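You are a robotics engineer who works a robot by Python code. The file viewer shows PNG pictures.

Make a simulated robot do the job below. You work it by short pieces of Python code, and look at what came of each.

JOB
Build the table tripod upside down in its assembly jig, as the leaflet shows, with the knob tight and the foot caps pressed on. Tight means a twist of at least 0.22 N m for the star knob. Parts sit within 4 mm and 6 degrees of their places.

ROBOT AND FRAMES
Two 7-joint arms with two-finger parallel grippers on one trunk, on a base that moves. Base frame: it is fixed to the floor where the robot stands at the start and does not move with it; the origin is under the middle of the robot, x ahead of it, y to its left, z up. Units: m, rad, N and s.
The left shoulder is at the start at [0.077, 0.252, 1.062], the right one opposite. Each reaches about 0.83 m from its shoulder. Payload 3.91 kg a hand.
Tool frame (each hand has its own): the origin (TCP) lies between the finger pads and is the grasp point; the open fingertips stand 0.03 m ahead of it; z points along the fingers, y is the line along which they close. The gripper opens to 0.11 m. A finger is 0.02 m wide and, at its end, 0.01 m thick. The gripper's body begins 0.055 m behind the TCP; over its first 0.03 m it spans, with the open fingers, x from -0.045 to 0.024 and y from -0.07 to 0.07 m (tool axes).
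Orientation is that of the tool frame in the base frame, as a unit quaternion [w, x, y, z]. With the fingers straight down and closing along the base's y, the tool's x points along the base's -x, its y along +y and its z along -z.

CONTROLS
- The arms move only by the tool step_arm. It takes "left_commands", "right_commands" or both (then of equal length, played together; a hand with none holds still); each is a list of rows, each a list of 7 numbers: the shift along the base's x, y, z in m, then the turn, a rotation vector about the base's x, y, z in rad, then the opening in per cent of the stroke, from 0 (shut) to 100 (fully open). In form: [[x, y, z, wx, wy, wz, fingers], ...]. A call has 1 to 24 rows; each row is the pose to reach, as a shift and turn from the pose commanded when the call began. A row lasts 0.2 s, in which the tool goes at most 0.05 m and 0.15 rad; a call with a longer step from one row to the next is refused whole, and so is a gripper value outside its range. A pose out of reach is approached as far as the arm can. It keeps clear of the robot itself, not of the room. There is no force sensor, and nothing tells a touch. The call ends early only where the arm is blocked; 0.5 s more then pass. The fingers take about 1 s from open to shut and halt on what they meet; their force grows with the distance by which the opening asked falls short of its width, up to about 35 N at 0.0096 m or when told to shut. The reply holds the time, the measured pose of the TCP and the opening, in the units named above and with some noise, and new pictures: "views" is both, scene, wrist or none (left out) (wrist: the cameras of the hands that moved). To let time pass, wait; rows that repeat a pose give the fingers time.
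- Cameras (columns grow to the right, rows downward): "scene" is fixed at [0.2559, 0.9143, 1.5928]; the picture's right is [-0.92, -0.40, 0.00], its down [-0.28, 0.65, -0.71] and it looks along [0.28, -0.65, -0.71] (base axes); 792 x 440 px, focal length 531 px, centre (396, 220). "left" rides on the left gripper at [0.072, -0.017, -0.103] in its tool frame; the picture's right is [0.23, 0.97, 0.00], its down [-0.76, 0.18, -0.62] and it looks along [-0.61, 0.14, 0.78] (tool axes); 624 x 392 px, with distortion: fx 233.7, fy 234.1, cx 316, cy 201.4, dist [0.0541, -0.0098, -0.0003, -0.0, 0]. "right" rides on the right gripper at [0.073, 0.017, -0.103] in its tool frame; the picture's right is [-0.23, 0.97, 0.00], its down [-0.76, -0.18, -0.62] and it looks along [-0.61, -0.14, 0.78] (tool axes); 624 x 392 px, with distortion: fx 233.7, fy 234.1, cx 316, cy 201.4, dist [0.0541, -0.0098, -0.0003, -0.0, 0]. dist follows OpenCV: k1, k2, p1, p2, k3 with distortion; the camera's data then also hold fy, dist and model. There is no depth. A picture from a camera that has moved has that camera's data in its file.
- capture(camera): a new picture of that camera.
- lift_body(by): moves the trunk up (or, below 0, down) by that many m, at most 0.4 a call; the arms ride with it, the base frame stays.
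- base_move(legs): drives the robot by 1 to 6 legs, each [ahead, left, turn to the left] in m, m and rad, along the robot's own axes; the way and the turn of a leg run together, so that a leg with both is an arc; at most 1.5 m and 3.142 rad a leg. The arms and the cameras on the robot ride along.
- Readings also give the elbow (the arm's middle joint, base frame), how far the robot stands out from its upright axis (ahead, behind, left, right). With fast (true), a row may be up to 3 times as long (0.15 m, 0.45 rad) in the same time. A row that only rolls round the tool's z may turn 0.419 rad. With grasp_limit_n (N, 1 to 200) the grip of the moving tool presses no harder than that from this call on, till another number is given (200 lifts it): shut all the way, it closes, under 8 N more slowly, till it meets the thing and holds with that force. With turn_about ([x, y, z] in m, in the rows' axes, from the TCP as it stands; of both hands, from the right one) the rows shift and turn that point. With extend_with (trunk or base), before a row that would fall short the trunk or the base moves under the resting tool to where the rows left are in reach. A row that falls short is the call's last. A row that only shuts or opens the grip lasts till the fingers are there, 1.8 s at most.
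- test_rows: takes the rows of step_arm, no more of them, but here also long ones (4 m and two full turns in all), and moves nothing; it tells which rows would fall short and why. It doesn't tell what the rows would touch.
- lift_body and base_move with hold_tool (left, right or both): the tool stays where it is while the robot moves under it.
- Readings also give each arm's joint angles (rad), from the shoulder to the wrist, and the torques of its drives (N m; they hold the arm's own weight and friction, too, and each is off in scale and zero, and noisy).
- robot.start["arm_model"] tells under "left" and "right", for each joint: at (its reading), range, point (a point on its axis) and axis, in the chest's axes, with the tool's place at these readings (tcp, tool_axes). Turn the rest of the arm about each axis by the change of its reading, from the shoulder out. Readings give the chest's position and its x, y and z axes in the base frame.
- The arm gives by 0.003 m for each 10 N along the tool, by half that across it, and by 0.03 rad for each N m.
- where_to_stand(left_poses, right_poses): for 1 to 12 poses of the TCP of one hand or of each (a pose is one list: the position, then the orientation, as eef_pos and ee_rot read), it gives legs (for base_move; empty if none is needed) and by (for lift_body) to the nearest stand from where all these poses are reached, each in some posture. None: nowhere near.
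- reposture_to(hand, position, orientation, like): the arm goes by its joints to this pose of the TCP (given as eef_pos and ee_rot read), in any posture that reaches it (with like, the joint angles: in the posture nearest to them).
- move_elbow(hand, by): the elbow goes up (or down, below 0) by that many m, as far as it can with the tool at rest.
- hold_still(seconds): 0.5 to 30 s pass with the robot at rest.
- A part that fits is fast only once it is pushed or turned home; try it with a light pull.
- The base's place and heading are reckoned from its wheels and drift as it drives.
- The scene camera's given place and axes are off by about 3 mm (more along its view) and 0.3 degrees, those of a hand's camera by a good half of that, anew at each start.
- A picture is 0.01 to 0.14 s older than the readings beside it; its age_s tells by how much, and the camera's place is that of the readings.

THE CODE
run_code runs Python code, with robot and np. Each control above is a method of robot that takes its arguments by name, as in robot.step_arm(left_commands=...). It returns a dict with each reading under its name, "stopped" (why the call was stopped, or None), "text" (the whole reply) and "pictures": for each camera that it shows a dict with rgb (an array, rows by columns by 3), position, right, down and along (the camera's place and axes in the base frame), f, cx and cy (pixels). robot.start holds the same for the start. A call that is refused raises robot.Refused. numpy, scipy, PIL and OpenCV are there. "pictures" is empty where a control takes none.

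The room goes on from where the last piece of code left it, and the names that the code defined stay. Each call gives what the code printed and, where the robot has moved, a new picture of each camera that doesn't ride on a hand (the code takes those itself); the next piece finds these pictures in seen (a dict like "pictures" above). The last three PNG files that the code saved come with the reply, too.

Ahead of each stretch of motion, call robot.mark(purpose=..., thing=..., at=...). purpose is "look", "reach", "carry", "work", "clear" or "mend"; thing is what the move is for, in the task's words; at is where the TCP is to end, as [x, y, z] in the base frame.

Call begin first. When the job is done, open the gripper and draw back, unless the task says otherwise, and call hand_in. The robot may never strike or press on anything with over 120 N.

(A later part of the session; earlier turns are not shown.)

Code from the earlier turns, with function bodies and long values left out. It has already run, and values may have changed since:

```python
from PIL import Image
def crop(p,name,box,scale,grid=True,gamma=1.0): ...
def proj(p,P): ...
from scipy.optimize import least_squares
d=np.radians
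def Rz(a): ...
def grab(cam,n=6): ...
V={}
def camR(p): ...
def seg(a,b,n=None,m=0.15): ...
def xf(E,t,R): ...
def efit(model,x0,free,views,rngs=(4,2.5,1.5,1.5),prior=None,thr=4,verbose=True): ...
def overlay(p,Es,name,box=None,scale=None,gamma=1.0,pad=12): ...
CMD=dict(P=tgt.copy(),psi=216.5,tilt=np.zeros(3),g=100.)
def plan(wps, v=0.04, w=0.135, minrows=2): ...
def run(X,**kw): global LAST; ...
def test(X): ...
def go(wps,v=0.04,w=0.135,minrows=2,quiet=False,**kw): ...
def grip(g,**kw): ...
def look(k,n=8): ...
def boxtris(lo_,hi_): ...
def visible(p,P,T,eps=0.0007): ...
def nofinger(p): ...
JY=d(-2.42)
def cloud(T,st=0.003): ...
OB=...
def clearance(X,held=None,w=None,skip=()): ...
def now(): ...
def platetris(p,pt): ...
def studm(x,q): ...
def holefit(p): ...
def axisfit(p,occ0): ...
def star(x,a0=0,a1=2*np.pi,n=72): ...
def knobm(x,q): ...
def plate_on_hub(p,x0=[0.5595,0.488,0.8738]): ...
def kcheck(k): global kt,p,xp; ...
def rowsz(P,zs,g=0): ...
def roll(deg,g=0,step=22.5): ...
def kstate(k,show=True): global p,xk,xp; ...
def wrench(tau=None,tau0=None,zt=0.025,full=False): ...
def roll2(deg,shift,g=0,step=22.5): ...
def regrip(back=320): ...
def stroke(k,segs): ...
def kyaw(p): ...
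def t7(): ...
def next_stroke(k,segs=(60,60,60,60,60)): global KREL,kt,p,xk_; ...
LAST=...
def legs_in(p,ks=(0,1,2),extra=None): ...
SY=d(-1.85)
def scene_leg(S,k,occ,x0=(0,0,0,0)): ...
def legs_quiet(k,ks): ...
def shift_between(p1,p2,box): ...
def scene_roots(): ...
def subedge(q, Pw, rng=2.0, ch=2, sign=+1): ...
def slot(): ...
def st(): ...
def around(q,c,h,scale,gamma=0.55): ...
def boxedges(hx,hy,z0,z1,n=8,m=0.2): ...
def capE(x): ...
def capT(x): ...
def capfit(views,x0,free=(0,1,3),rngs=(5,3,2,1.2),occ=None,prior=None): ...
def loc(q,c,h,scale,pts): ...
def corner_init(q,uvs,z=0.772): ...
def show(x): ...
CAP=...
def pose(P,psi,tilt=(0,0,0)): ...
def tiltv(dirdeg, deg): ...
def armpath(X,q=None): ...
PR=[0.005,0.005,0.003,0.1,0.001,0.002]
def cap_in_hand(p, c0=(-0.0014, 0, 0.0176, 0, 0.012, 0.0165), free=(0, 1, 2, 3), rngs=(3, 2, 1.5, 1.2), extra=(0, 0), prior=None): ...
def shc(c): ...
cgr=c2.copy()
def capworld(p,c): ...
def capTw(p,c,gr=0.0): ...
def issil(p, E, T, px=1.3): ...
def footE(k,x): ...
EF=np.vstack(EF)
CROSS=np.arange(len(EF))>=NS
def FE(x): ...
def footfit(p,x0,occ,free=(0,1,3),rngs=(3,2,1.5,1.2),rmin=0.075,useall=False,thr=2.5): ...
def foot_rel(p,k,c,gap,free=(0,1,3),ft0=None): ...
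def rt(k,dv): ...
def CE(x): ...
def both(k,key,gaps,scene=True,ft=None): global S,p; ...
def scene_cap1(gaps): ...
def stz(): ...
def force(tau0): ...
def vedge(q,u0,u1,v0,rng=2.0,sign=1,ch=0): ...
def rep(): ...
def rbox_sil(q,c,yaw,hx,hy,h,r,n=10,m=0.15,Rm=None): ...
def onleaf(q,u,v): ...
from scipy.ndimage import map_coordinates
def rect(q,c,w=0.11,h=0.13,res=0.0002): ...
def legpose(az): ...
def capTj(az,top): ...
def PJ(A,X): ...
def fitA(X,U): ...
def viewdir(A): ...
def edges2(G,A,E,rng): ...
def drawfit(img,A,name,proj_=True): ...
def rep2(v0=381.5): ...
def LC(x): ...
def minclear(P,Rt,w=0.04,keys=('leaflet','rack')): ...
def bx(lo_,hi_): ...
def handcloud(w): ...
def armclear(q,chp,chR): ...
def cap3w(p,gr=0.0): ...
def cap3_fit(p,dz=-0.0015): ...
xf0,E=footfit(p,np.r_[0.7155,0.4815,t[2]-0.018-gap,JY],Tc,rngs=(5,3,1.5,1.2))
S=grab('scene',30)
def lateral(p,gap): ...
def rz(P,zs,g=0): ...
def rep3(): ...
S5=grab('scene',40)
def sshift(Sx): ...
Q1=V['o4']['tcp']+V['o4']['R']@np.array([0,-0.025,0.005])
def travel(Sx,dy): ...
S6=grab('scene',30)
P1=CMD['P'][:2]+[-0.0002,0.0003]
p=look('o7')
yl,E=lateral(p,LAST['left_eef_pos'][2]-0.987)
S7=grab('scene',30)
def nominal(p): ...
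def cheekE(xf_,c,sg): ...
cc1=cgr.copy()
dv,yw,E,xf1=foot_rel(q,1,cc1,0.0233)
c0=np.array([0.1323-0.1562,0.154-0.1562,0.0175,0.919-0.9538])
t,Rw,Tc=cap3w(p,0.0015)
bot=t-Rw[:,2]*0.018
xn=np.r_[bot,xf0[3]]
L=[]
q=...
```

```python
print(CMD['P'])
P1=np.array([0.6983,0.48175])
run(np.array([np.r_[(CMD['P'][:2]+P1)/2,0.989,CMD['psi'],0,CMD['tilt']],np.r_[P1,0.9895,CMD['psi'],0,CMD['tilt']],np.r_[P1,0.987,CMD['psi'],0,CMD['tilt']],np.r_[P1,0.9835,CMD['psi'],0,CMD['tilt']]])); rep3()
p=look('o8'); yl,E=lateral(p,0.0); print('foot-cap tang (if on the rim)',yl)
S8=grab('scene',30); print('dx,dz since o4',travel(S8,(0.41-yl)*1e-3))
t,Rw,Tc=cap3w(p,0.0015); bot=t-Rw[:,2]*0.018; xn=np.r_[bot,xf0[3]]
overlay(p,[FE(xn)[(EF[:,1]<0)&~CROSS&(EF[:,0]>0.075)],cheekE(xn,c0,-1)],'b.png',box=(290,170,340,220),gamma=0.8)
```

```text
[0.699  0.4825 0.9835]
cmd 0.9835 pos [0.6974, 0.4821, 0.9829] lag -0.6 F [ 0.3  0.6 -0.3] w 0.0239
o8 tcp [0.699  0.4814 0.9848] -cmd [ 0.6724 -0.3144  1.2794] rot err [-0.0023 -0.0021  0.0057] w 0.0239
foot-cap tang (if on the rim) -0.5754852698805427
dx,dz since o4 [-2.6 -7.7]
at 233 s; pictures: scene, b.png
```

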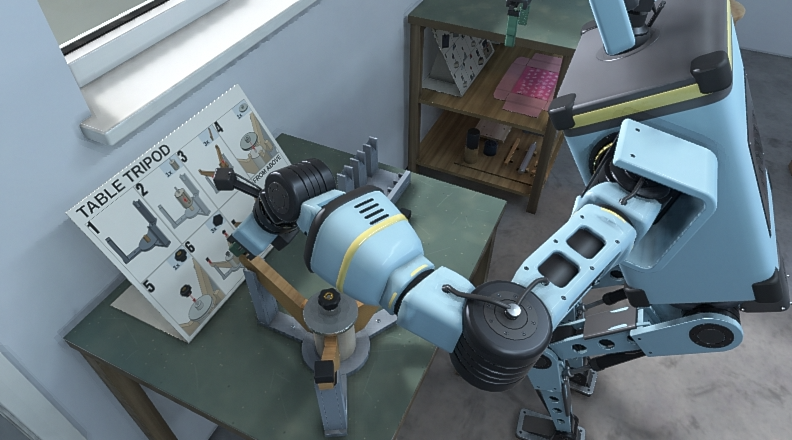

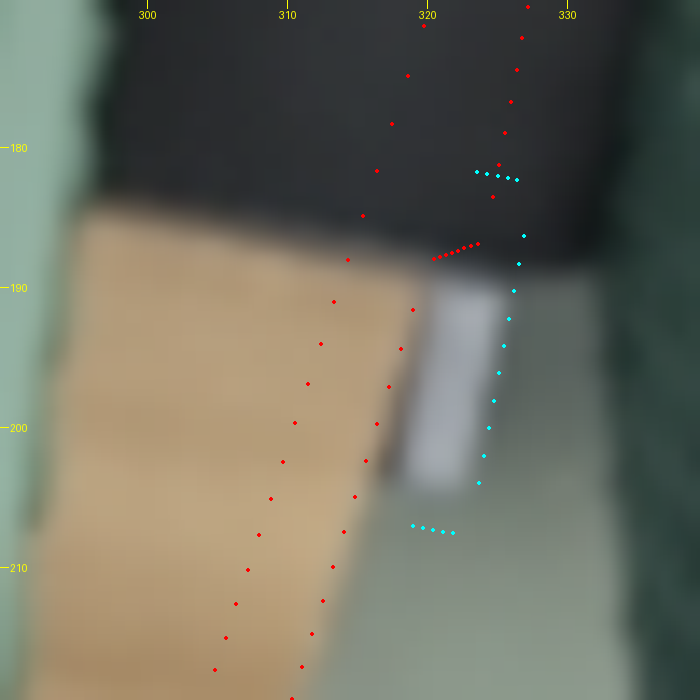

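```python
P1=np.array([0.6983,0.4817])
run(rz(P1,(0.980,0.976,0.972,0.968))); rep3()
p=look('o9'); print('cap in hand',shift_between(V['o4'],p,(303,142,333,186)))
S9=grab('scene',30); print('dx,dz since o4',travel(S9,0.0004))
crop(p,'a.png',(260,110,380,240),7.5,gamma=0.7); crop(S9,'b.png',(222,232,262,272),24,gamma=0.6)
```

```text
cmd 0.9680 pos [0.698, 0.4821, 0.9762] lag 8.2 F [ -2.7  -0.9 -14.7] w 0.0239
o9 tcp [0.6985 0.4817 0.9778] -cmd [0.1543 0.0315 9.7971] rot err [-0.004  -0.0116  0.0058] w 0.0239
cap in hand (np.float32(-0.295), array([-0.18, -0.15], dtype=float32))
dx,dz since o4 [ -3.3 -16.2]
at 234 s; pictures: scene, a.png, b.png
```

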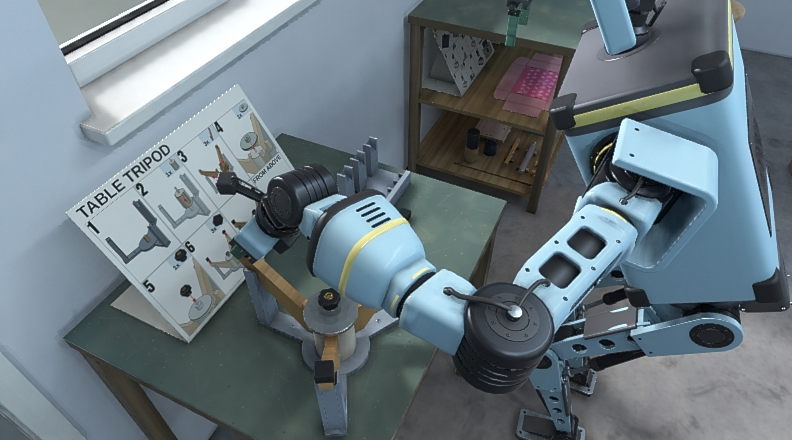

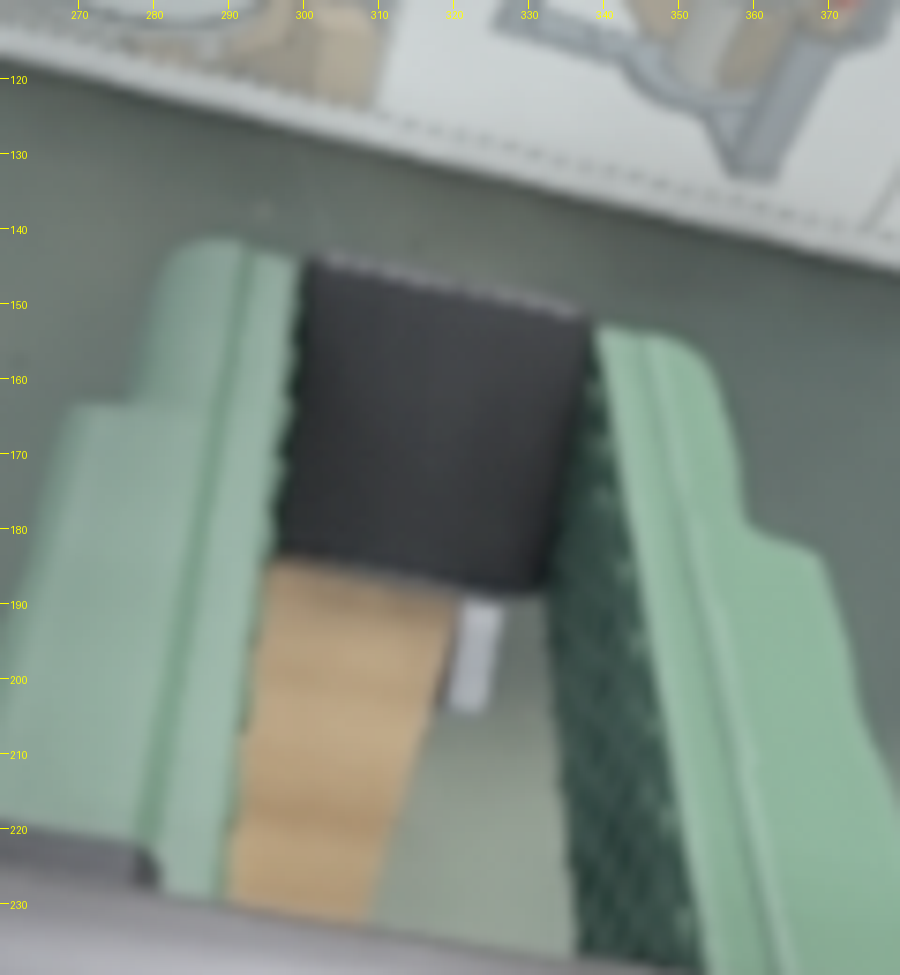

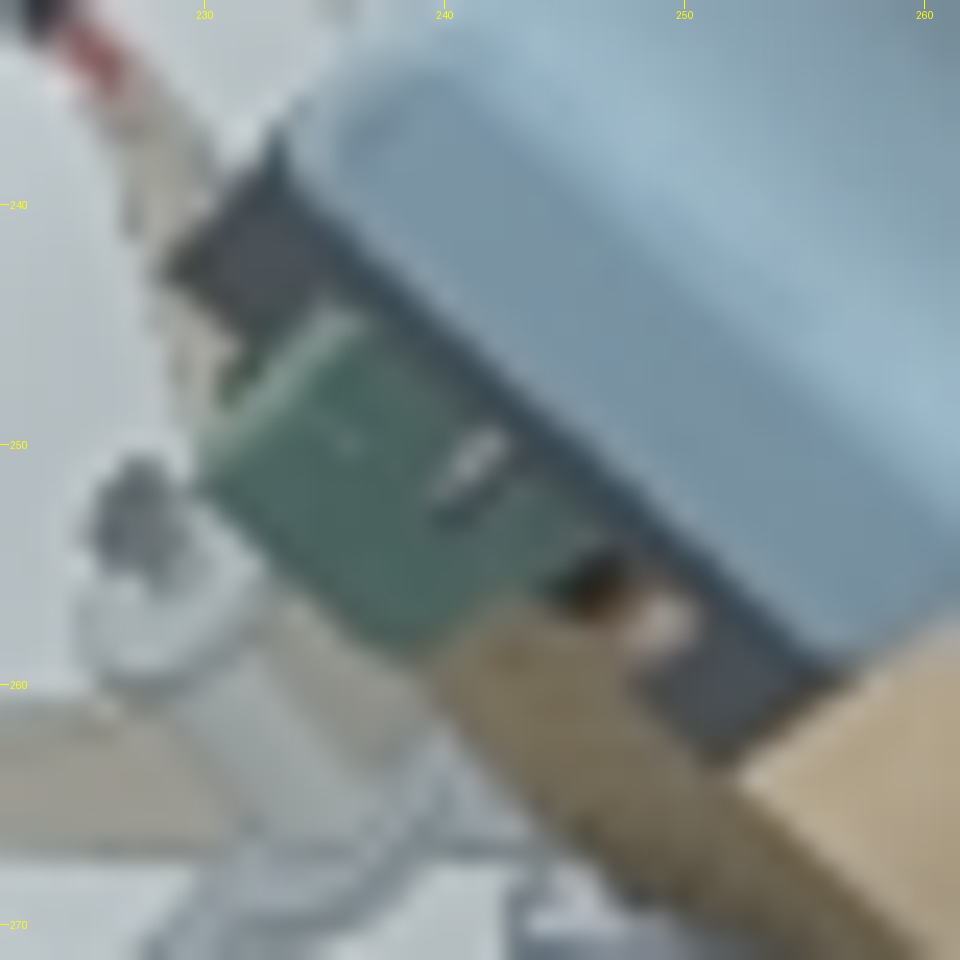

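```python
P1=np.array([0.6986,0.4818])
run(rz(P1,(0.963,))); rep3(); S10=grab('scene',30); print('dx,dz since o4',travel(S10,0.0004))
P1=np.array([0.6980,0.4816])
run(rz(P1,(0.971,0.977,0.9795))); rep3(); S11=grab('scene',30); print('dx,dz since o4',travel(S11,0.0004))
p=look('o10'); print('leg in hand',shift_between(V['o9'],p,(297,192,316,228)))
```

```text
cmd 0.9630 pos [0.6978, 0.4821, 0.9758] lag 12.8 F [ -0.7  -1.3 -23.5] w 0.024
dx,dz since o4 [ -3.6 -16.5]
cmd 0.9795 pos [0.6983, 0.4826, 0.9765] lag -3.0 F [2.6 0.8 2.9] w 0.0239
dx,dz since o4 [ -2.3 -16.4]
o10 tcp [0.6979 0.4828 0.9773] -cmd [-0.0696  1.1565 -2.1947] rot err [-0.0006 -0.0081  0.0062] w 0.0239
Traceback (most recent call last):
  File "code178", line 5, in <module>
    p=look('o10'); print('leg in hand',shift_between(V['o9'],p,(297,192,316,228)))
                                       ~~~~~~~~~~~~~^^^^^^^^^^^^^^^^^^^^^^^^^^^^^
  File "code95", line 6, in shift_between
    M=np.eye(2,3,dtype=np.float32); cc_,M=cv2.findTransformECC(a,b,M,cv2.MOTION_EUCLIDEAN,(3,200,1e-7),None,1); return np.degrees(np.arctan2(M[1,0],M[0,0])).round(3),M[:,2].round(2)
                                          ~~~~~~~~~~~~~~~~~~~~^^^^^^^^^^^^^^^^^^^^^^^^^^^^^^^^^^^^^^^^^^^^^^^^
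cv2.error: OpenCV(4.12.0) /io/opencv/modules/video/src/ecc.cpp:589: error: (-7:Iterations do not converge) The algorithm stopped before its convergence. The correlation is going to be minimized. Images may be uncorrelated or non-overlapped in function 'findTransformECC'
at 235 s; pictures: scene
```

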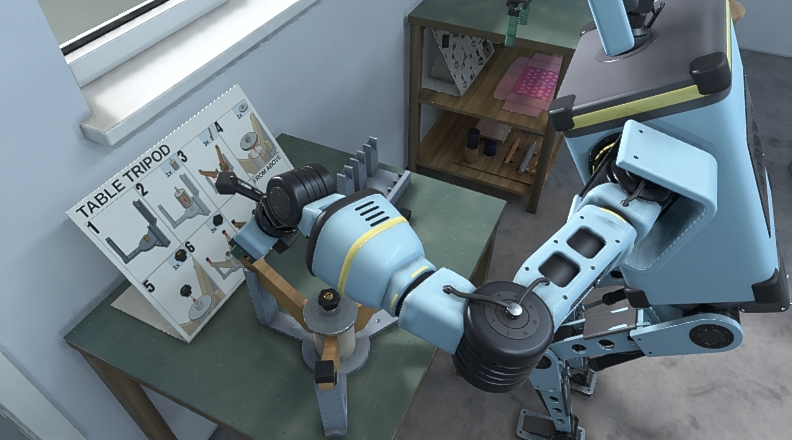

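```python
robot.mark(purpose='clear',thing='foot cap',at=[0.696,0.481,1.015])
run(np.array([np.r_[P1,0.9755,CMD['psi'],0,CMD['tilt']],np.r_[P1,0.9755,CMD['psi'],40,CMD['tilt']]])); rep3()
p=look('o11'); print('cap in hand',shift_between(V['o10'],p,(305,142,330,186)))
OB['legcap0']=cloud(capT(np.r_[0.7150,0.4815,0.9615,d(-2.4),0.0125,0.018]),0.004)
z3=np.zeros(3)
wps=[([0.696,0.481,1.010],None,40,CMD['tilt']),([0.66,0.40,1.015],358,40,CMD['tilt']*0.75),([0.60,0.22,0.935],358.5,40,CMD['tilt']*0.2),([0.577,0.1375,0.84],358.7,40,z3)]
X=plan(wps+[([0.576,0.1355,0.7945],358.7,32,z3)]); print(test(X)[:300]); clearance(X); Q=armpath(X)
```

```text
cmd 0.9755 pos [0.6988, 0.4825, 0.9744] lag -1.1 F [ 2.9 -0.1  0.5] w 0.044
o11 tcp [0.6989 0.4818 0.9743] -cmd [ 0.8665  0.2378 -1.1951] rot err [ 0.0027 -0.0034  0.0018] w 0.044
cap in hand (np.float32(-0.571), array([-0.04, -0.62], dtype=float32))
every row is in reach
14 rows
   ('hand', 'leg0') [(0, 18)]
   ('hand', 'legcap0') [(0, 11), (1, 24)]
   ('hand', 'rack') [(12, 27), (13, 27)]
   ('hand', 'cap1') [(12, 11), (13, 6)]
   0 [  0.697   0.481   0.997 357.4  ] ('legcap1', 121, array([0.285, 0.568, 1.089])) [ 2.39  1.33 -1.64  1.69 -1.72  1.1   0.36]
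   2 [  0.669   0.422   1.015 357.87 ] ('legcap1', 160, array([0.301, 0.561, 1.102])) [ 2.46  1.27 -1.62  1.82 -1.69  1.31  0.53]
   4 [  0.641   0.35    1.006 358.181] ('leg2', 149, array([0.333, 0.544, 1.116])) [ 2.47  1.15 -1.63  1.92 -1.62  1.46  0.74]
   6 [  0.619   0.281   0.975 358.358] ('leg2', 131, array([0.373, 0.518, 1.122])) [ 2.44  1.01 -1.65  1.97 -1.56  1.52  0.93]
   7 [  0.609   0.249   0.955 358.43 ] ('leg2', 121, array([0.394, 0.502, 1.121])) [ 2.41  0.93 -1.67  1.98 -1.53  1.52  1.02]
   9 [  0.591   0.188   0.91  358.582] ('leg2', 103, array([0.434, 0.462, 1.111])) [ 2.33  0.77 -1.7   1.97 -1.51  1.49  1.17]
   11 [  0.578   0.14    0.851 358.697] ('leg2', 72, array([0.465, 0.424, 1.084])) [ 2.23  0.63 -1.75  1.93 -1.55  1.43  1.27]
   13 [  0.576   0.136   0.794 358.7  ] ('leg2', 43, array([0.47 , 0.416, 1.056])) [ 2.13  0.6  -1.81  1.9  -1.65  1.34  1.29]
at 236 s; pictures: scene
```

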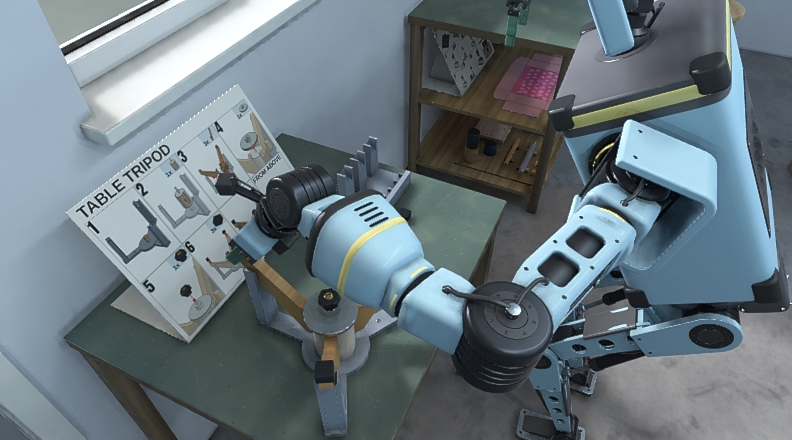

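```python
robot.mark(purpose='reach',thing='foot cap',at=[0.576,0.1355,0.7925])
go(wps)
print(armclear(*now()))
p=look('p0'); pn=nofinger(p)
x2=capfit([pn],CAP[1],free=(0,1,3,4,5),rngs=(6,4,2,1.2),prior=PR); print(show(x2),'rel',((x2[:3]-p['tcp'])*1000).round(1))
overlay(pn,capE(x2)[pn['csel']],'a.png',pad=40,gamma=0.6)
```

```text
time_s: 239.0
   left_eef_pos: [0.5745, 0.1386, 0.836]
   left_ee_rot: [0.0, 1.0, -0.008, 0.002]
   left_gripper_width: 0.044
   left_joint angles: [2.25, 0.627, -1.789, 1.941, -1.548, 1.395, 1.286]
   left_joint torques: [16.81, 0.44, 8.52, 1.03, 0.0, 0.03, -0.2]
   left_elbow: [0.4636, 0.4236, 1.0796]
   left joints allow a turn about the tool's z of: [4.189, -1.745]
   chest position: [0.1622, 0.0009, 1.0671]
('leg2', 69, array([0.466, 0.424, 1.081]))
p0 tcp [0.5772 0.1405 0.8369] -cmd [ 0.1925  3.022  -3.0788] rot err [-0.0006 -0.0054  0.0061] w 0.044
([0.575, 0.1376, 0.7745], np.float64(-1.0), np.float64(24.99), np.float64(15.44)) rel [ -2.2  -2.9 -62.4]
at 239 s; pictures: scene, a.png
```

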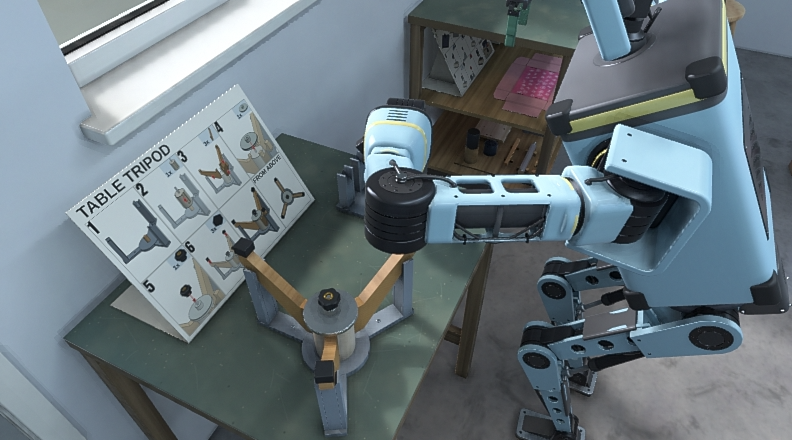

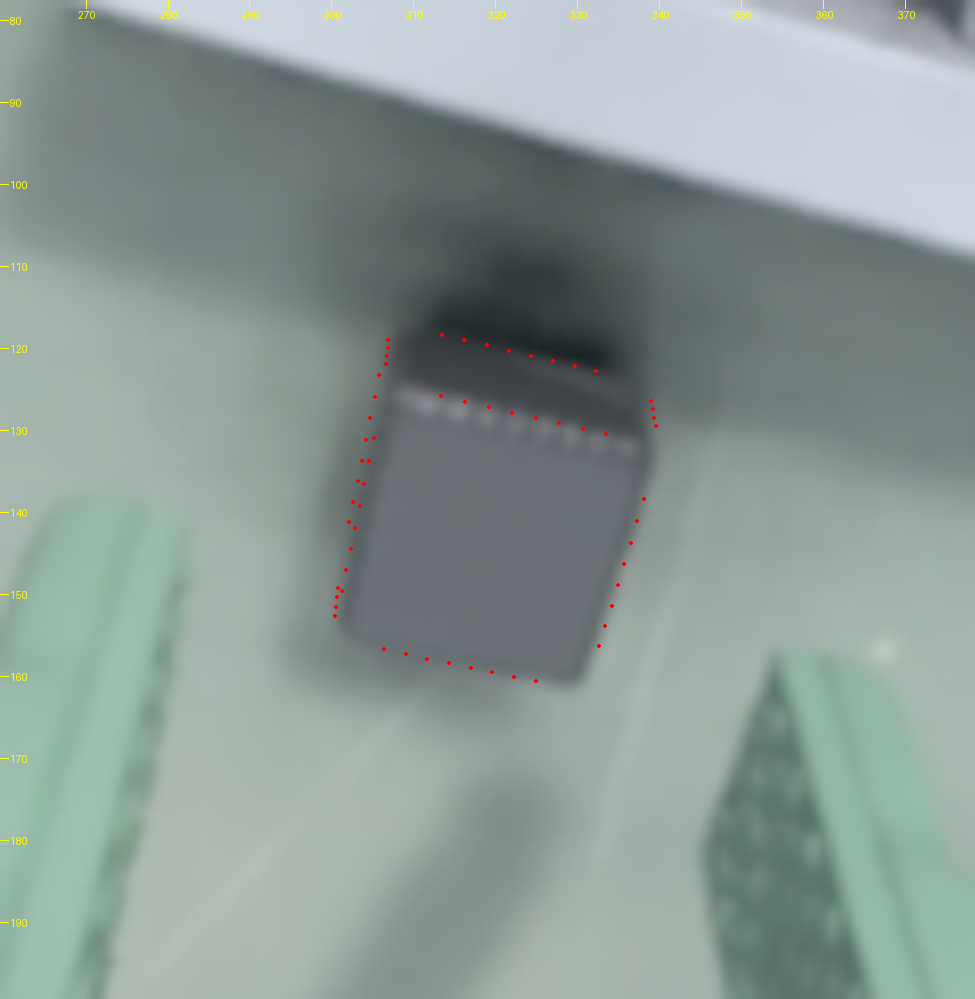

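```python
robot.mark(purpose='reach',thing='foot cap',at=[0.574,0.135,0.7925])
go([([0.5754,0.1345,0.814],358.7,36),([0.5752,0.1342,0.7960],358.6,32)],v=0.025)
print(armclear(*now()))
p=look('p1'); pn=nofinger(p)
x2=capfit([pn],x2,free=(0,1,3,4,5),rngs=(6,4,2,1.2),prior=PR); print(show(x2))
ct=(p['R'].T@(x2[:3]-p['tcp'])*1000).round(1); print('cap top in tool',ct)
overlay(pn,capE(x2)[pn['csel']],'a.png',pad=30,gamma=0.6)
if abs(ct[0]+2)<3.5 and abs(ct[1])<3.5 and 0.7905<LAST['left_eef_pos'][2]<0.796:
    grip(0); pg2=p=look('p2'); zg2=LAST['left_eef_pos'][2]; print('z',zg2)
    c2_,E=cap_in_hand(p,(-0.002,0.00035,0.0205,d(1.4),0.012,0.01714),free=(0,1,2,3)); print(shc(c2_))
    overlay(p,E,'b.png',pad=25,gamma=0.6)
```

```text
time_s: 240.0
   left_eef_pos: [0.5729, 0.1362, 0.7928]
   left_ee_rot: [0.0, 1.0, -0.013, 0.003]
   left_gripper_width: 0.0354
   left_joint angles: [2.169, 0.609, -1.826, 1.922, -1.637, 1.337, 1.293]
   left_joint torques: [16.96, 0.58, 7.97, 1.58, -0.11, 0.06, -0.1]
   left_elbow: [0.4705, 0.4152, 1.055]
   left joints allow a turn about the tool's z of: [4.189, -1.745]
   chest position: [0.1622, 0.0009, 1.0671]
('leg2', 45, array([0.47 , 0.419, 1.057]))
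p1 tcp [0.5762 0.1352 0.7934] -cmd [ 1.0386  1.0493 -2.5513] rot err [-0.0011 -0.0051 -0.0001] w 0.0354
([0.5755, 0.1352, 0.7745], np.float64(-1.0), np.float64(25.1), np.float64(15.08))
cap top in tool [-0.8  0.  18.9]
width 0.0243
p2 tcp [0.5761 0.1352 0.7934] -cmd [ 0.86    1.0327 -2.5637] rot err [-0.0011 -0.0053  0.    ] w 0.0243
z 0.7928
xyz [-0.37  0.08 17.14] yaw 4.6 w 24.00 h 17.14 pitch 0.0 roll 0.0
at 241 s; pictures: scene, a.png, b.png
```

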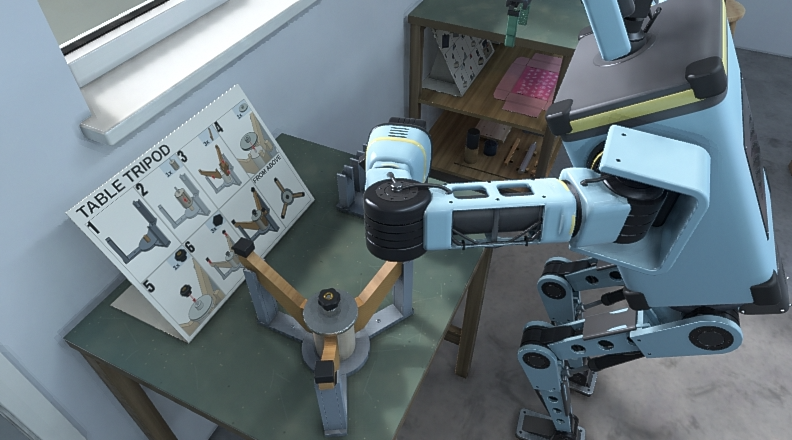

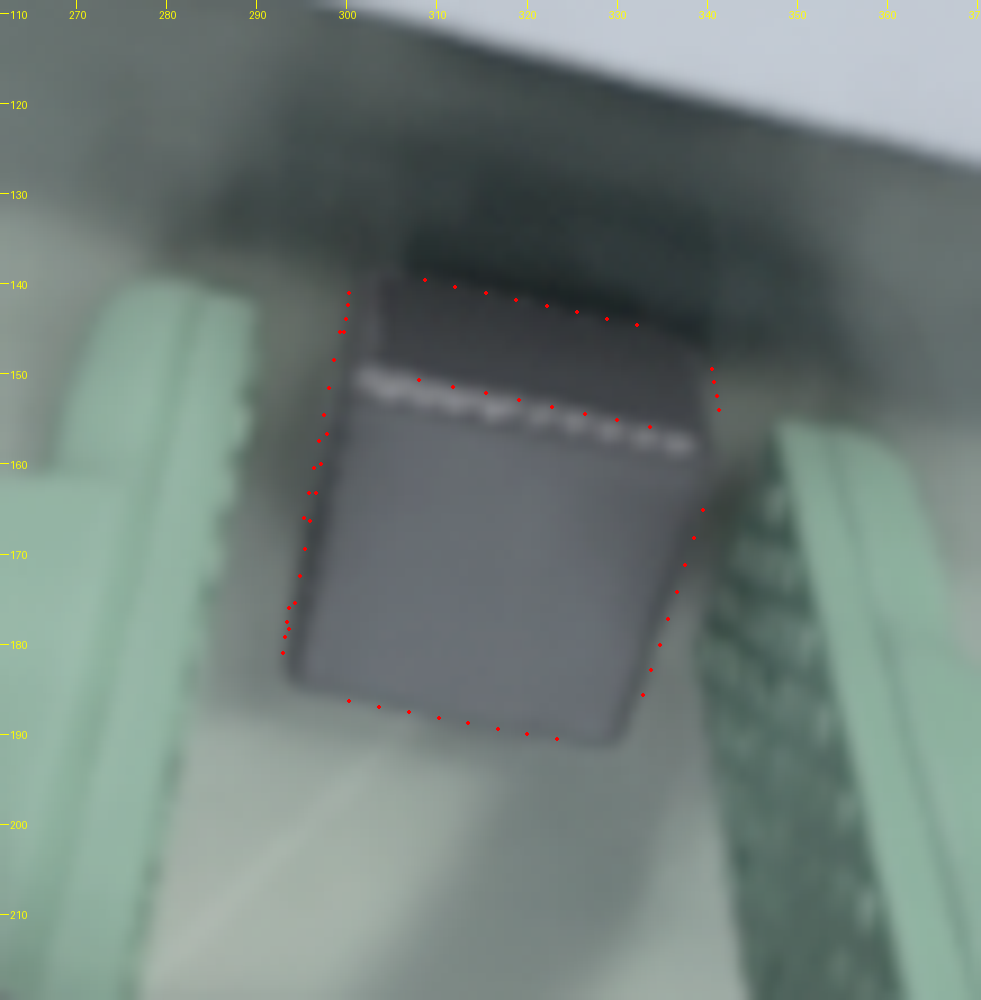

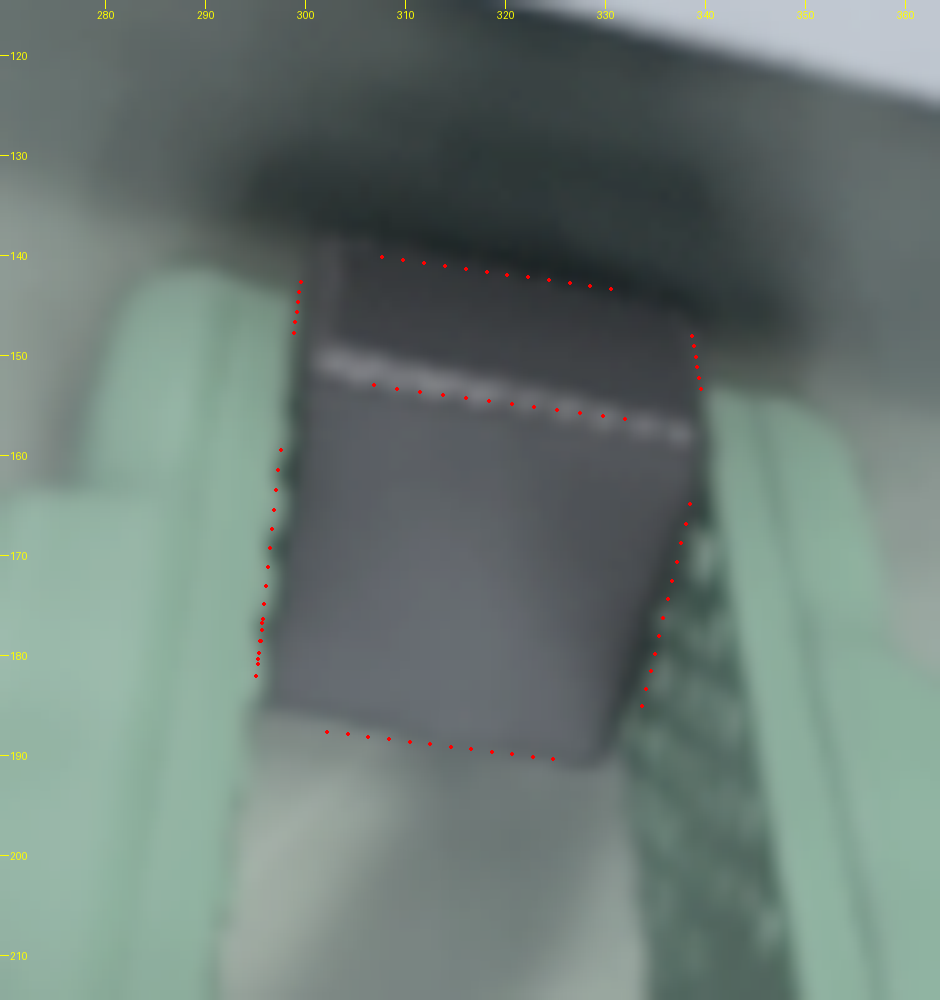

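```python
OB.pop('cap1',None)
held=cloud(boxtris([-0.0145,-0.0125,0.018],[0.0105,0.0125,0.036]),0.003)
wps=[([0.575,0.1365,0.84],None,0),([0.553,0.20,0.965],378,0),([0.505,0.305,1.017],406,0),([0.4780,0.3580,1.014],417.6,0)]
X=plan(wps); t_=test(X); print(t_[:400]); clearance(X,held,0.024); Q=armpath(X)
print(test(np.vstack([X[::2],X[-1:],np.r_[0.478,0.358,0.965,417.6,0,0,0,0]]))[:300])
```

```text
every row is in reach
11 rows
   ('hand', 'rack') [(0, 29)]
   ('held', 'rack') [(0, 28)]
   ('held', 'leg2') [(9, 26), (10, 24)]
   0 [  0.575   0.135   0.818 358.6  ] ('leg2', 56, array([0.47 , 0.419, 1.068])) [ 2.21  0.61 -1.8   1.92 -1.59  1.37  1.29]
   1 [  0.574   0.139   0.857 359.105] ('leg2', 76, array([0.464, 0.425, 1.088])) [ 2.27  0.63 -1.76  1.94 -1.51  1.43  1.29]
   3 [  0.564   0.17    0.928 368.867] ('leg2', 121, array([0.439, 0.453, 1.121])) [ 2.4   0.73 -1.69  2.   -1.37  1.54  1.41]
   4 [  0.555   0.194   0.959 376.158] ('leg2', 136, array([0.421, 0.471, 1.133])) [ 2.46  0.8  -1.67  2.02 -1.31  1.6   1.49]
   6 [  0.532   0.248   1.    391.438] ('leg2', 158, array([0.375, 0.51 , 1.142])) [ 2.57  0.97 -1.65  2.08 -1.23  1.69  1.67]
   7 [  0.518   0.277   1.013 399.078] ('leg2', 165, array([0.35 , 0.528, 1.14 ])) [ 2.61  1.06 -1.64  2.1  -1.2   1.74  1.75]
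   9 [  0.486   0.342   1.016 414.314] ('leg2', 168, array([0.289, 0.563, 1.117])) [ 2.67  1.28 -1.65  2.17 -1.2   1.83  1.88]
   10 [  0.478   0.358   1.014 417.6  ] ('leg2', 170, array([0.274, 0.569, 1.109])) [ 2.68  1.33 -1.66  2.18 -1.21  1.85  1.9 ]
every row is in reach
at 241 s; pictures: scene
```

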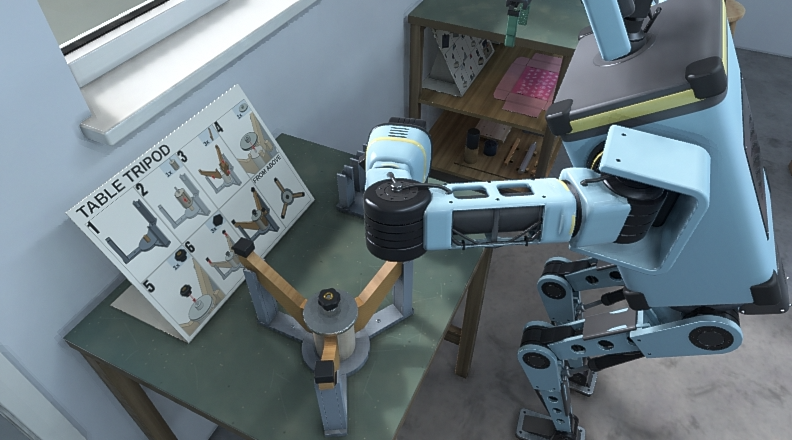

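```python
robot.mark(purpose='carry',thing='foot cap',at=[0.477,0.3587,0.978])
go(wps)
p=look('p3')
def edgev(q,u0,u1,v0,slope,sign,rng=2.5,ch=0):
    t=np.arange(-rng-1,rng+1.01,0.05); im=q['f32'][...,ch]
    pr=np.mean([map_coordinates(im,[v0+slope*(u-318)+t,np.full_like(t,u)],order=3) for u in np.arange(u0,u1+0.1,1.0)],0); g=sign*np.gradient(pr); g[abs(t)>rng]=0; g=np.clip(g,0,None)**3
    return round(v0+float((g*t).sum()/g.sum()),2)
for k in ('n3','n4','p3'): print(k,'near bottom edge',edgev(V[k],308,328,143,0.195,-1),'far top edge',edgev(V[k],301,323,190,0.17,1))
Image.fromarray(np.hstack([np.array(crop(V[k],'/tmp/_t.jpg',(280,85,355,200),8,gamma=0.7)) for k in ('n3','p3')])).save('a.png')
S=grab('scene',30); crop(S,'b.png',(375,205,445,275),13,gamma=0.7)
```

```text
time_s: 243.2
   left_eef_pos: [0.4781, 0.3602, 1.0122]
   left_ee_rot: [-0.001, 0.877, 0.48, 0.003]
   left_gripper_width: 0.0243
   left_joint angles: [2.688, 1.339, -1.66, 2.182, -1.215, 1.855, 1.895]
   left_joint torques: [8.83, -5.23, 7.18, -1.2, 0.06, 0.06, -0.2]
   left_elbow: [0.2751, 0.568, 1.1037]
   left joints allow a turn about the tool's z of: [4.887, -1.047]
   chest position: [0.1635, -0.0011, 1.0648]
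p3 tcp [0.4803 0.3614 1.0116] -cmd [ 2.343   3.408  -2.3627] rot err [ 0.0067 -0.0042  0.0005] w 0.0243
n3 near bottom edge 143.72 far top edge 190.81
n4 near bottom edge 143.71 far top edge 190.81
p3 near bottom edge 141.95 far top edge 189.33
at 243 s; pictures: scene, a.png, b.png
```

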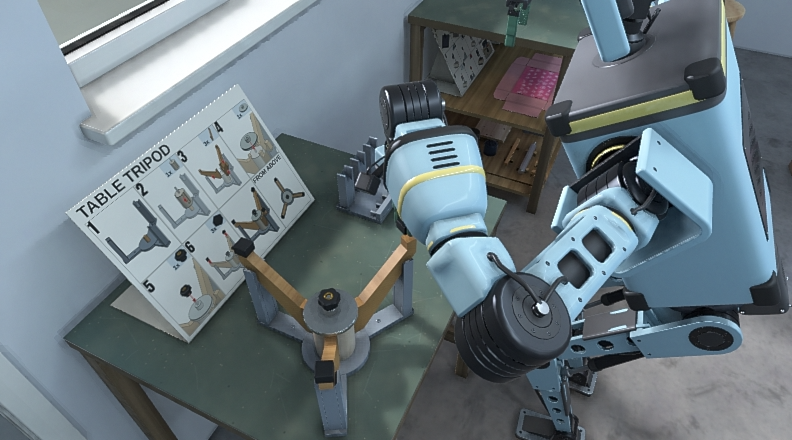

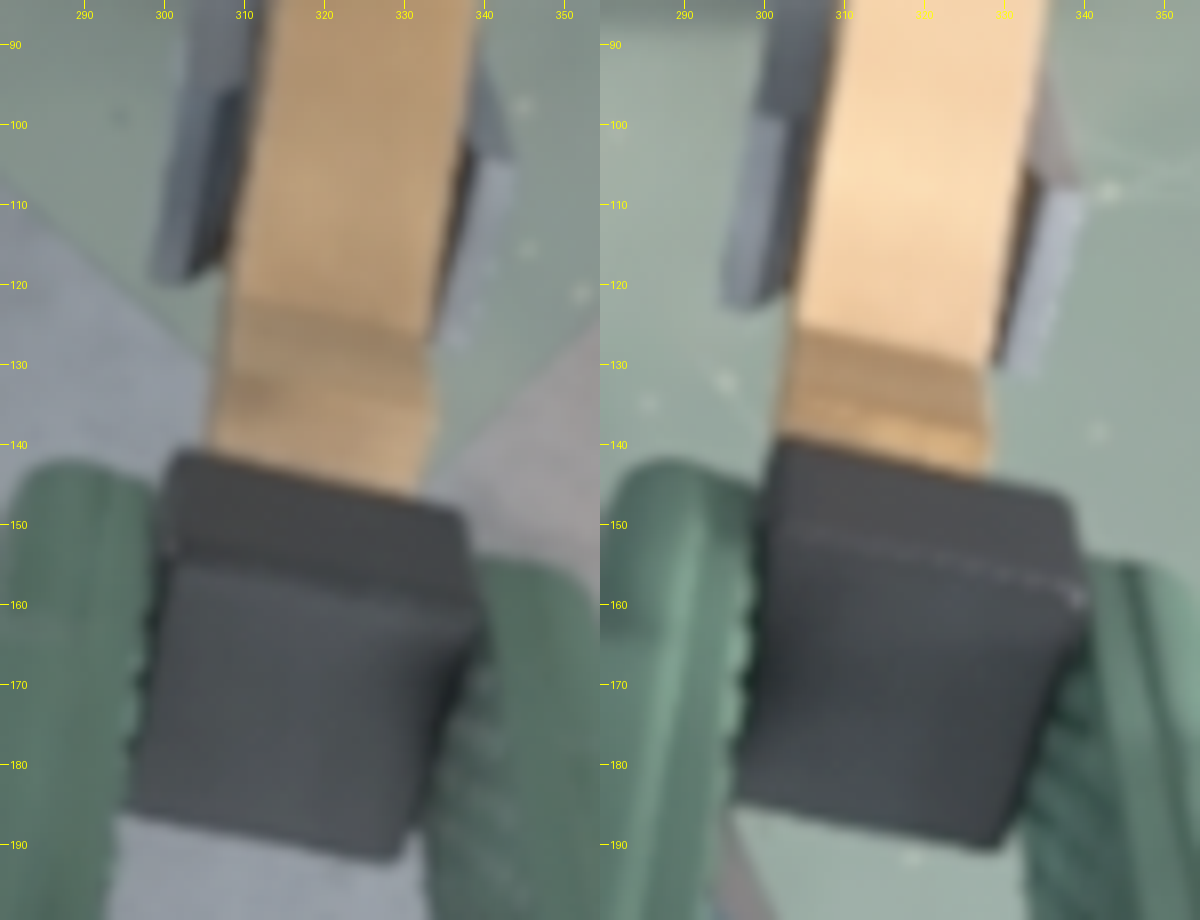

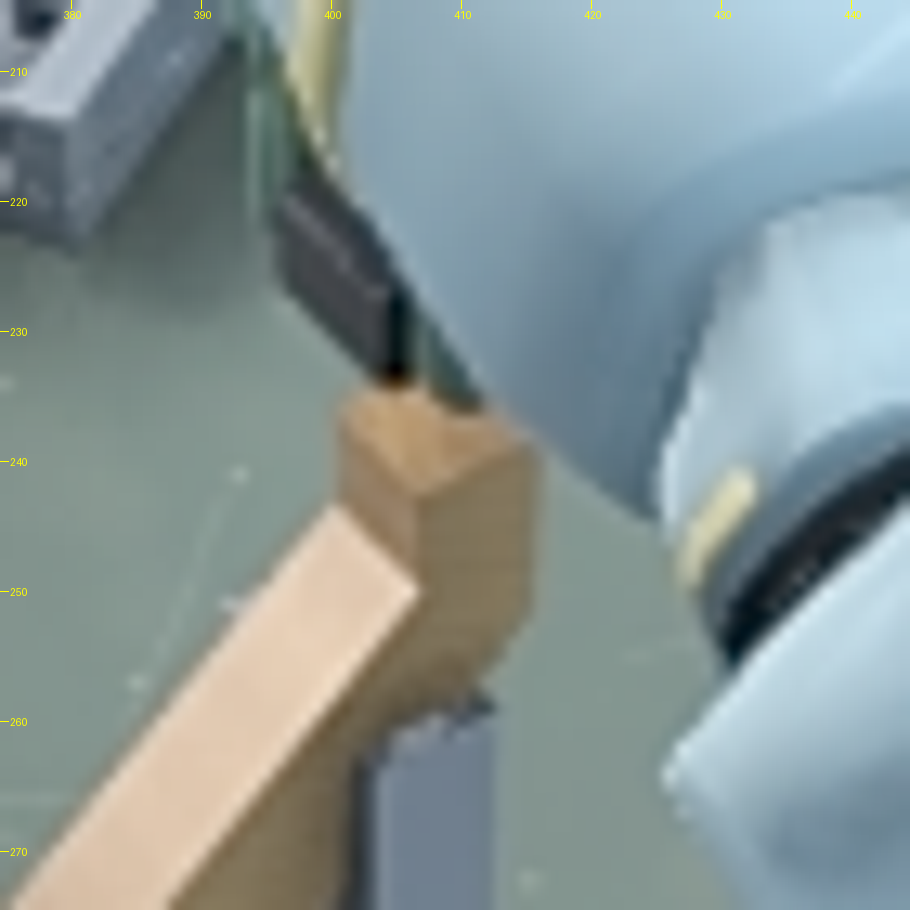

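```python
c=cgr.copy(); c[0]+=0.00055; c[2]+=0.0008
def hand2(gaps):
    for gap in gaps:
        dv,yw,E,xf_=foot_rel(p,2,c,gap); print('hand gap %.1f'%(gap*1e3),'foot-cap radial,tang',rt(2,dv),'yaw',round(yw,2))
    t,R_=capworld(p,c); Ec=xf(boxedges(c[4],c[4],-c[5],0,n=12),t,R_); Ec=Ec[visible(p,Ec[:,:3],capTw(p,c),eps=0.0005)]
    overlay(p,[E,Ec],'a.png',box=(285,100,355,200),gamma=0.8)
hand2((0.021,0.023,0.025))
a2=SY+4*np.pi/3
occ2=capT(np.r_[0.477,0.360,0.995,a2,0.016,0.022])
xs2,Es2=footfit(S,np.r_[0.4755,0.358,0.9535,a2],occ2,rngs=(2,1.5,1,1),rmin=0.09,useall=True,free=(0,1,3)); print('scene foot',xs2,np.degrees(xs2[3]))
def scene2(gaps,off0):
    for gap in gaps:
        def M(x):
            E,ok=rbox_sil(S,np.r_[x[:2],0.9535+gap+0.018],a2,0.01255,0.01255,0.018,0.0012,n=10)
            L_=(E[:,:3]-np.r_[x[:2],0.9535+gap])@Rz(a2)
            Eall=xf(boxedges(0.0125,0.0125,0,0.018,n=10),np.r_[x[:2],0.9535+gap],Rz(a2)); L2=boxedges(0.0125,0.0125,0,0.018,n=10)
            s1=ok&(L_[:,0]<-0.010)&((L_[:,2]<0.002)|(abs(E[:,5])>0.9))
            s2=(L2[:,0]<-0.012)&(L2[:,1]<-0.012)&(abs(L2[:,5])>0.9)
            return E,s1,Eall,s2
        x=xs2[:2]+off0; _,s1,_,s2=M(x)
        f=lambda x,q:np.vstack([M(x)[0][s1],M(x)[2][s2]])
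        x=efit(f,x,[0,1],[S],rngs=(2,1.5,1,1),verbose=False); print('scene gap %.1f'%(gap*1e3),rt(2,np.r_[xs2[:2]-x,0]))
    overlay(S,[Es2,f(x,S)],'b.png',box=(388,215,425,262),gamma=0.7,scale=20)
scene2((0.021,0.025,0.023),np.array([0.003,0.001]))
```

```text
hand gap 21.0 foot-cap radial,tang [  2.77  -2.14 -21.  ] yaw -2.15
hand gap 23.0 foot-cap radial,tang [  6.75  -0.56 -23.  ] yaw -0.72
hand gap 25.0 foot-cap radial,tang [  0.76  -1.34 -25.  ] yaw -1.3
scene foot [0.4773 0.3577 0.9535 4.178 ] 239.38249412656833
scene gap 21.0 [ 2.49 -3.49  0.  ]
scene gap 25.0 [ 4.66 -0.4   0.  ]
scene gap 23.0 [ 3.58 -1.94  0.  ]
at 243 s; pictures: a.png, b.png
```

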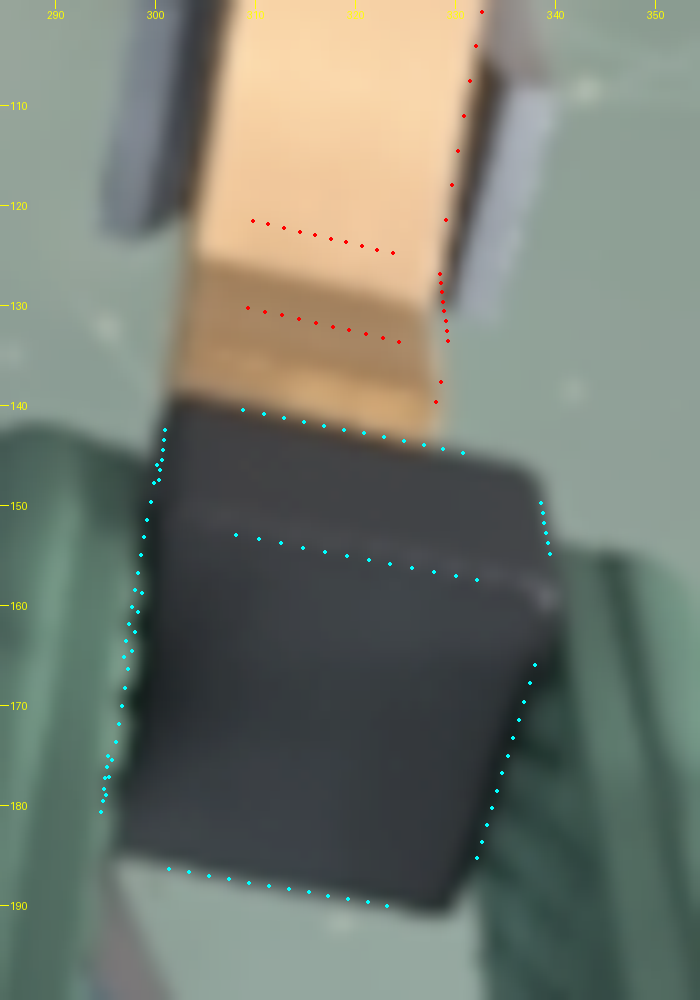

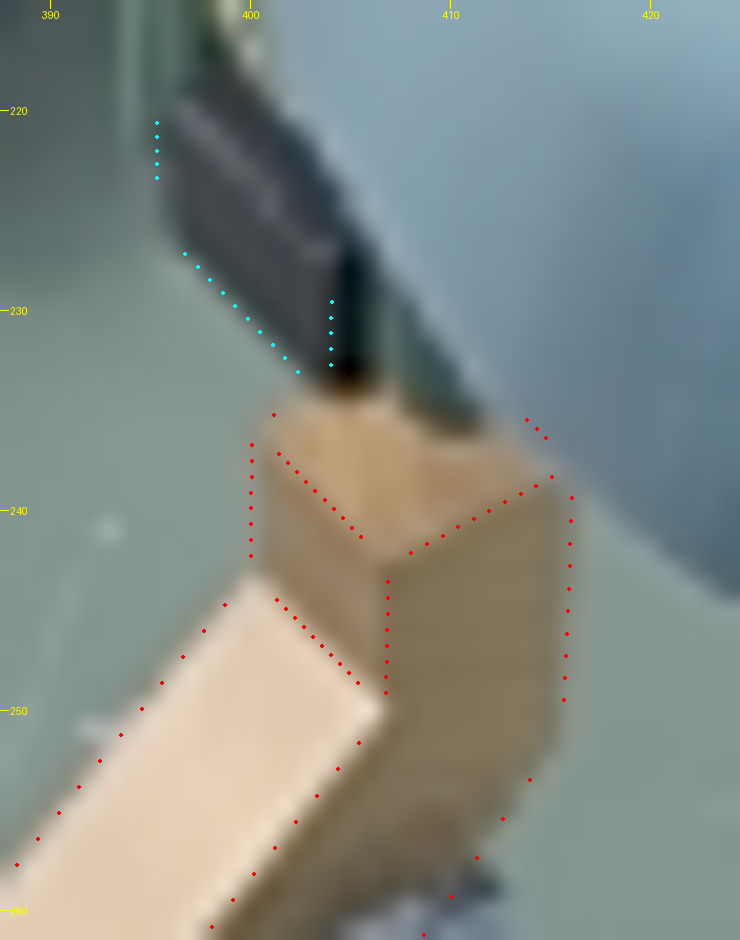

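```python
def hand2(gaps,off=(0,0)):
    t,R_=capworld(p,c); bot=t-R_[:,2]*c[5]; f0=bot[:2]+Rz(JY+4*np.pi/3)[:2,:2]@np.array(off)*1e-3
    for gap in gaps:
        dv,yw,E,xf_=foot_rel(p,2,c,gap,ft0=f0); print('hand gap %.1f'%(gap*1e3),'foot-cap radial,tang',rt(2,dv),'yaw',round(yw,2))
    Ec=xf(boxedges(c[4],c[4],-c[5],0,n=12),t,R_); Ec=Ec[visible(p,Ec[:,:3],capTw(p,c),eps=0.0005)]
    overlay(p,[E,Ec],'a.png',box=(285,100,355,200),gamma=0.8)
hand2((0.021,0.025,0.023),(3.4,-1.5))
```

```text
hand gap 21.0 foot-cap radial,tang [  2.77  -2.15 -21.  ] yaw -2.16
hand gap 25.0 foot-cap radial,tang [  4.31  -1.59 -25.  ] yaw -2.18
hand gap 23.0 foot-cap radial,tang [  3.54  -1.87 -23.  ] yaw -2.17
at 243 s; pictures: a.png
```

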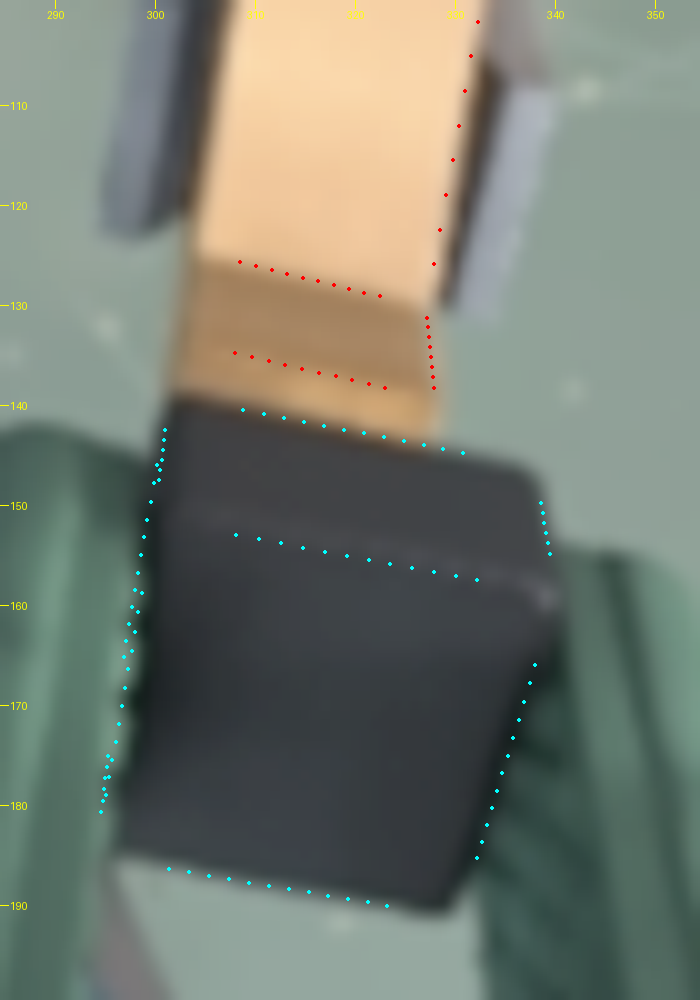

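```python
P0=CMD['P'].copy(); Pt=P0+[-0.0035,-0.00195,-0.0195]
go([(Pt+[0.0002,0.0001,0.008],417.0,0),(Pt,416.8,0)],v=0.015)
p=look('p4'); S=grab('scene',30)
hand2((0.002,0.006,0.004)); scene2((0.002,0.006,0.004),np.array([0.0,0.0]))
```

```text
time_s: 244.1
   left_eef_pos: [0.4743, 0.3576, 0.9926]
   left_ee_rot: [0.0, 0.879, 0.477, 0.002]
   left_gripper_width: 0.0243
   left_joint angles: [2.651, 1.361, -1.67, 2.225, -1.246, 1.817, 1.895]
   left_joint torques: [9.02, -5.59, 7.08, -0.75, -0.06, 0.08, -0.15]
   left_elbow: [0.2671, 0.5684, 1.1003]
   left joints allow a turn about the tool's z of: [4.887, -1.047]
   chest position: [0.1635, -0.0009, 1.0648]
p4 tcp [0.4764 0.3598 0.993 ] -cmd [ 1.9342  3.7969 -1.538 ] rot err [ 0.0031 -0.0051  0.0058] w 0.0243
hand gap 2.0 foot-cap radial,tang [-1.19  0.5  -2.  ] yaw -0.73
hand gap 6.0 foot-cap radial,tang [ 0.37  1.17 -6.  ] yaw -0.73
hand gap 4.0 foot-cap radial,tang [-0.41  0.82 -4.  ] yaw -0.75
scene gap 2.0 [-1.41 -1.78  0.  ]
scene gap 6.0 [0.73 1.18 0.  ]
scene gap 4.0 [-0.34 -0.3   0.  ]
at 244 s; pictures: scene, a.png, b.png
```

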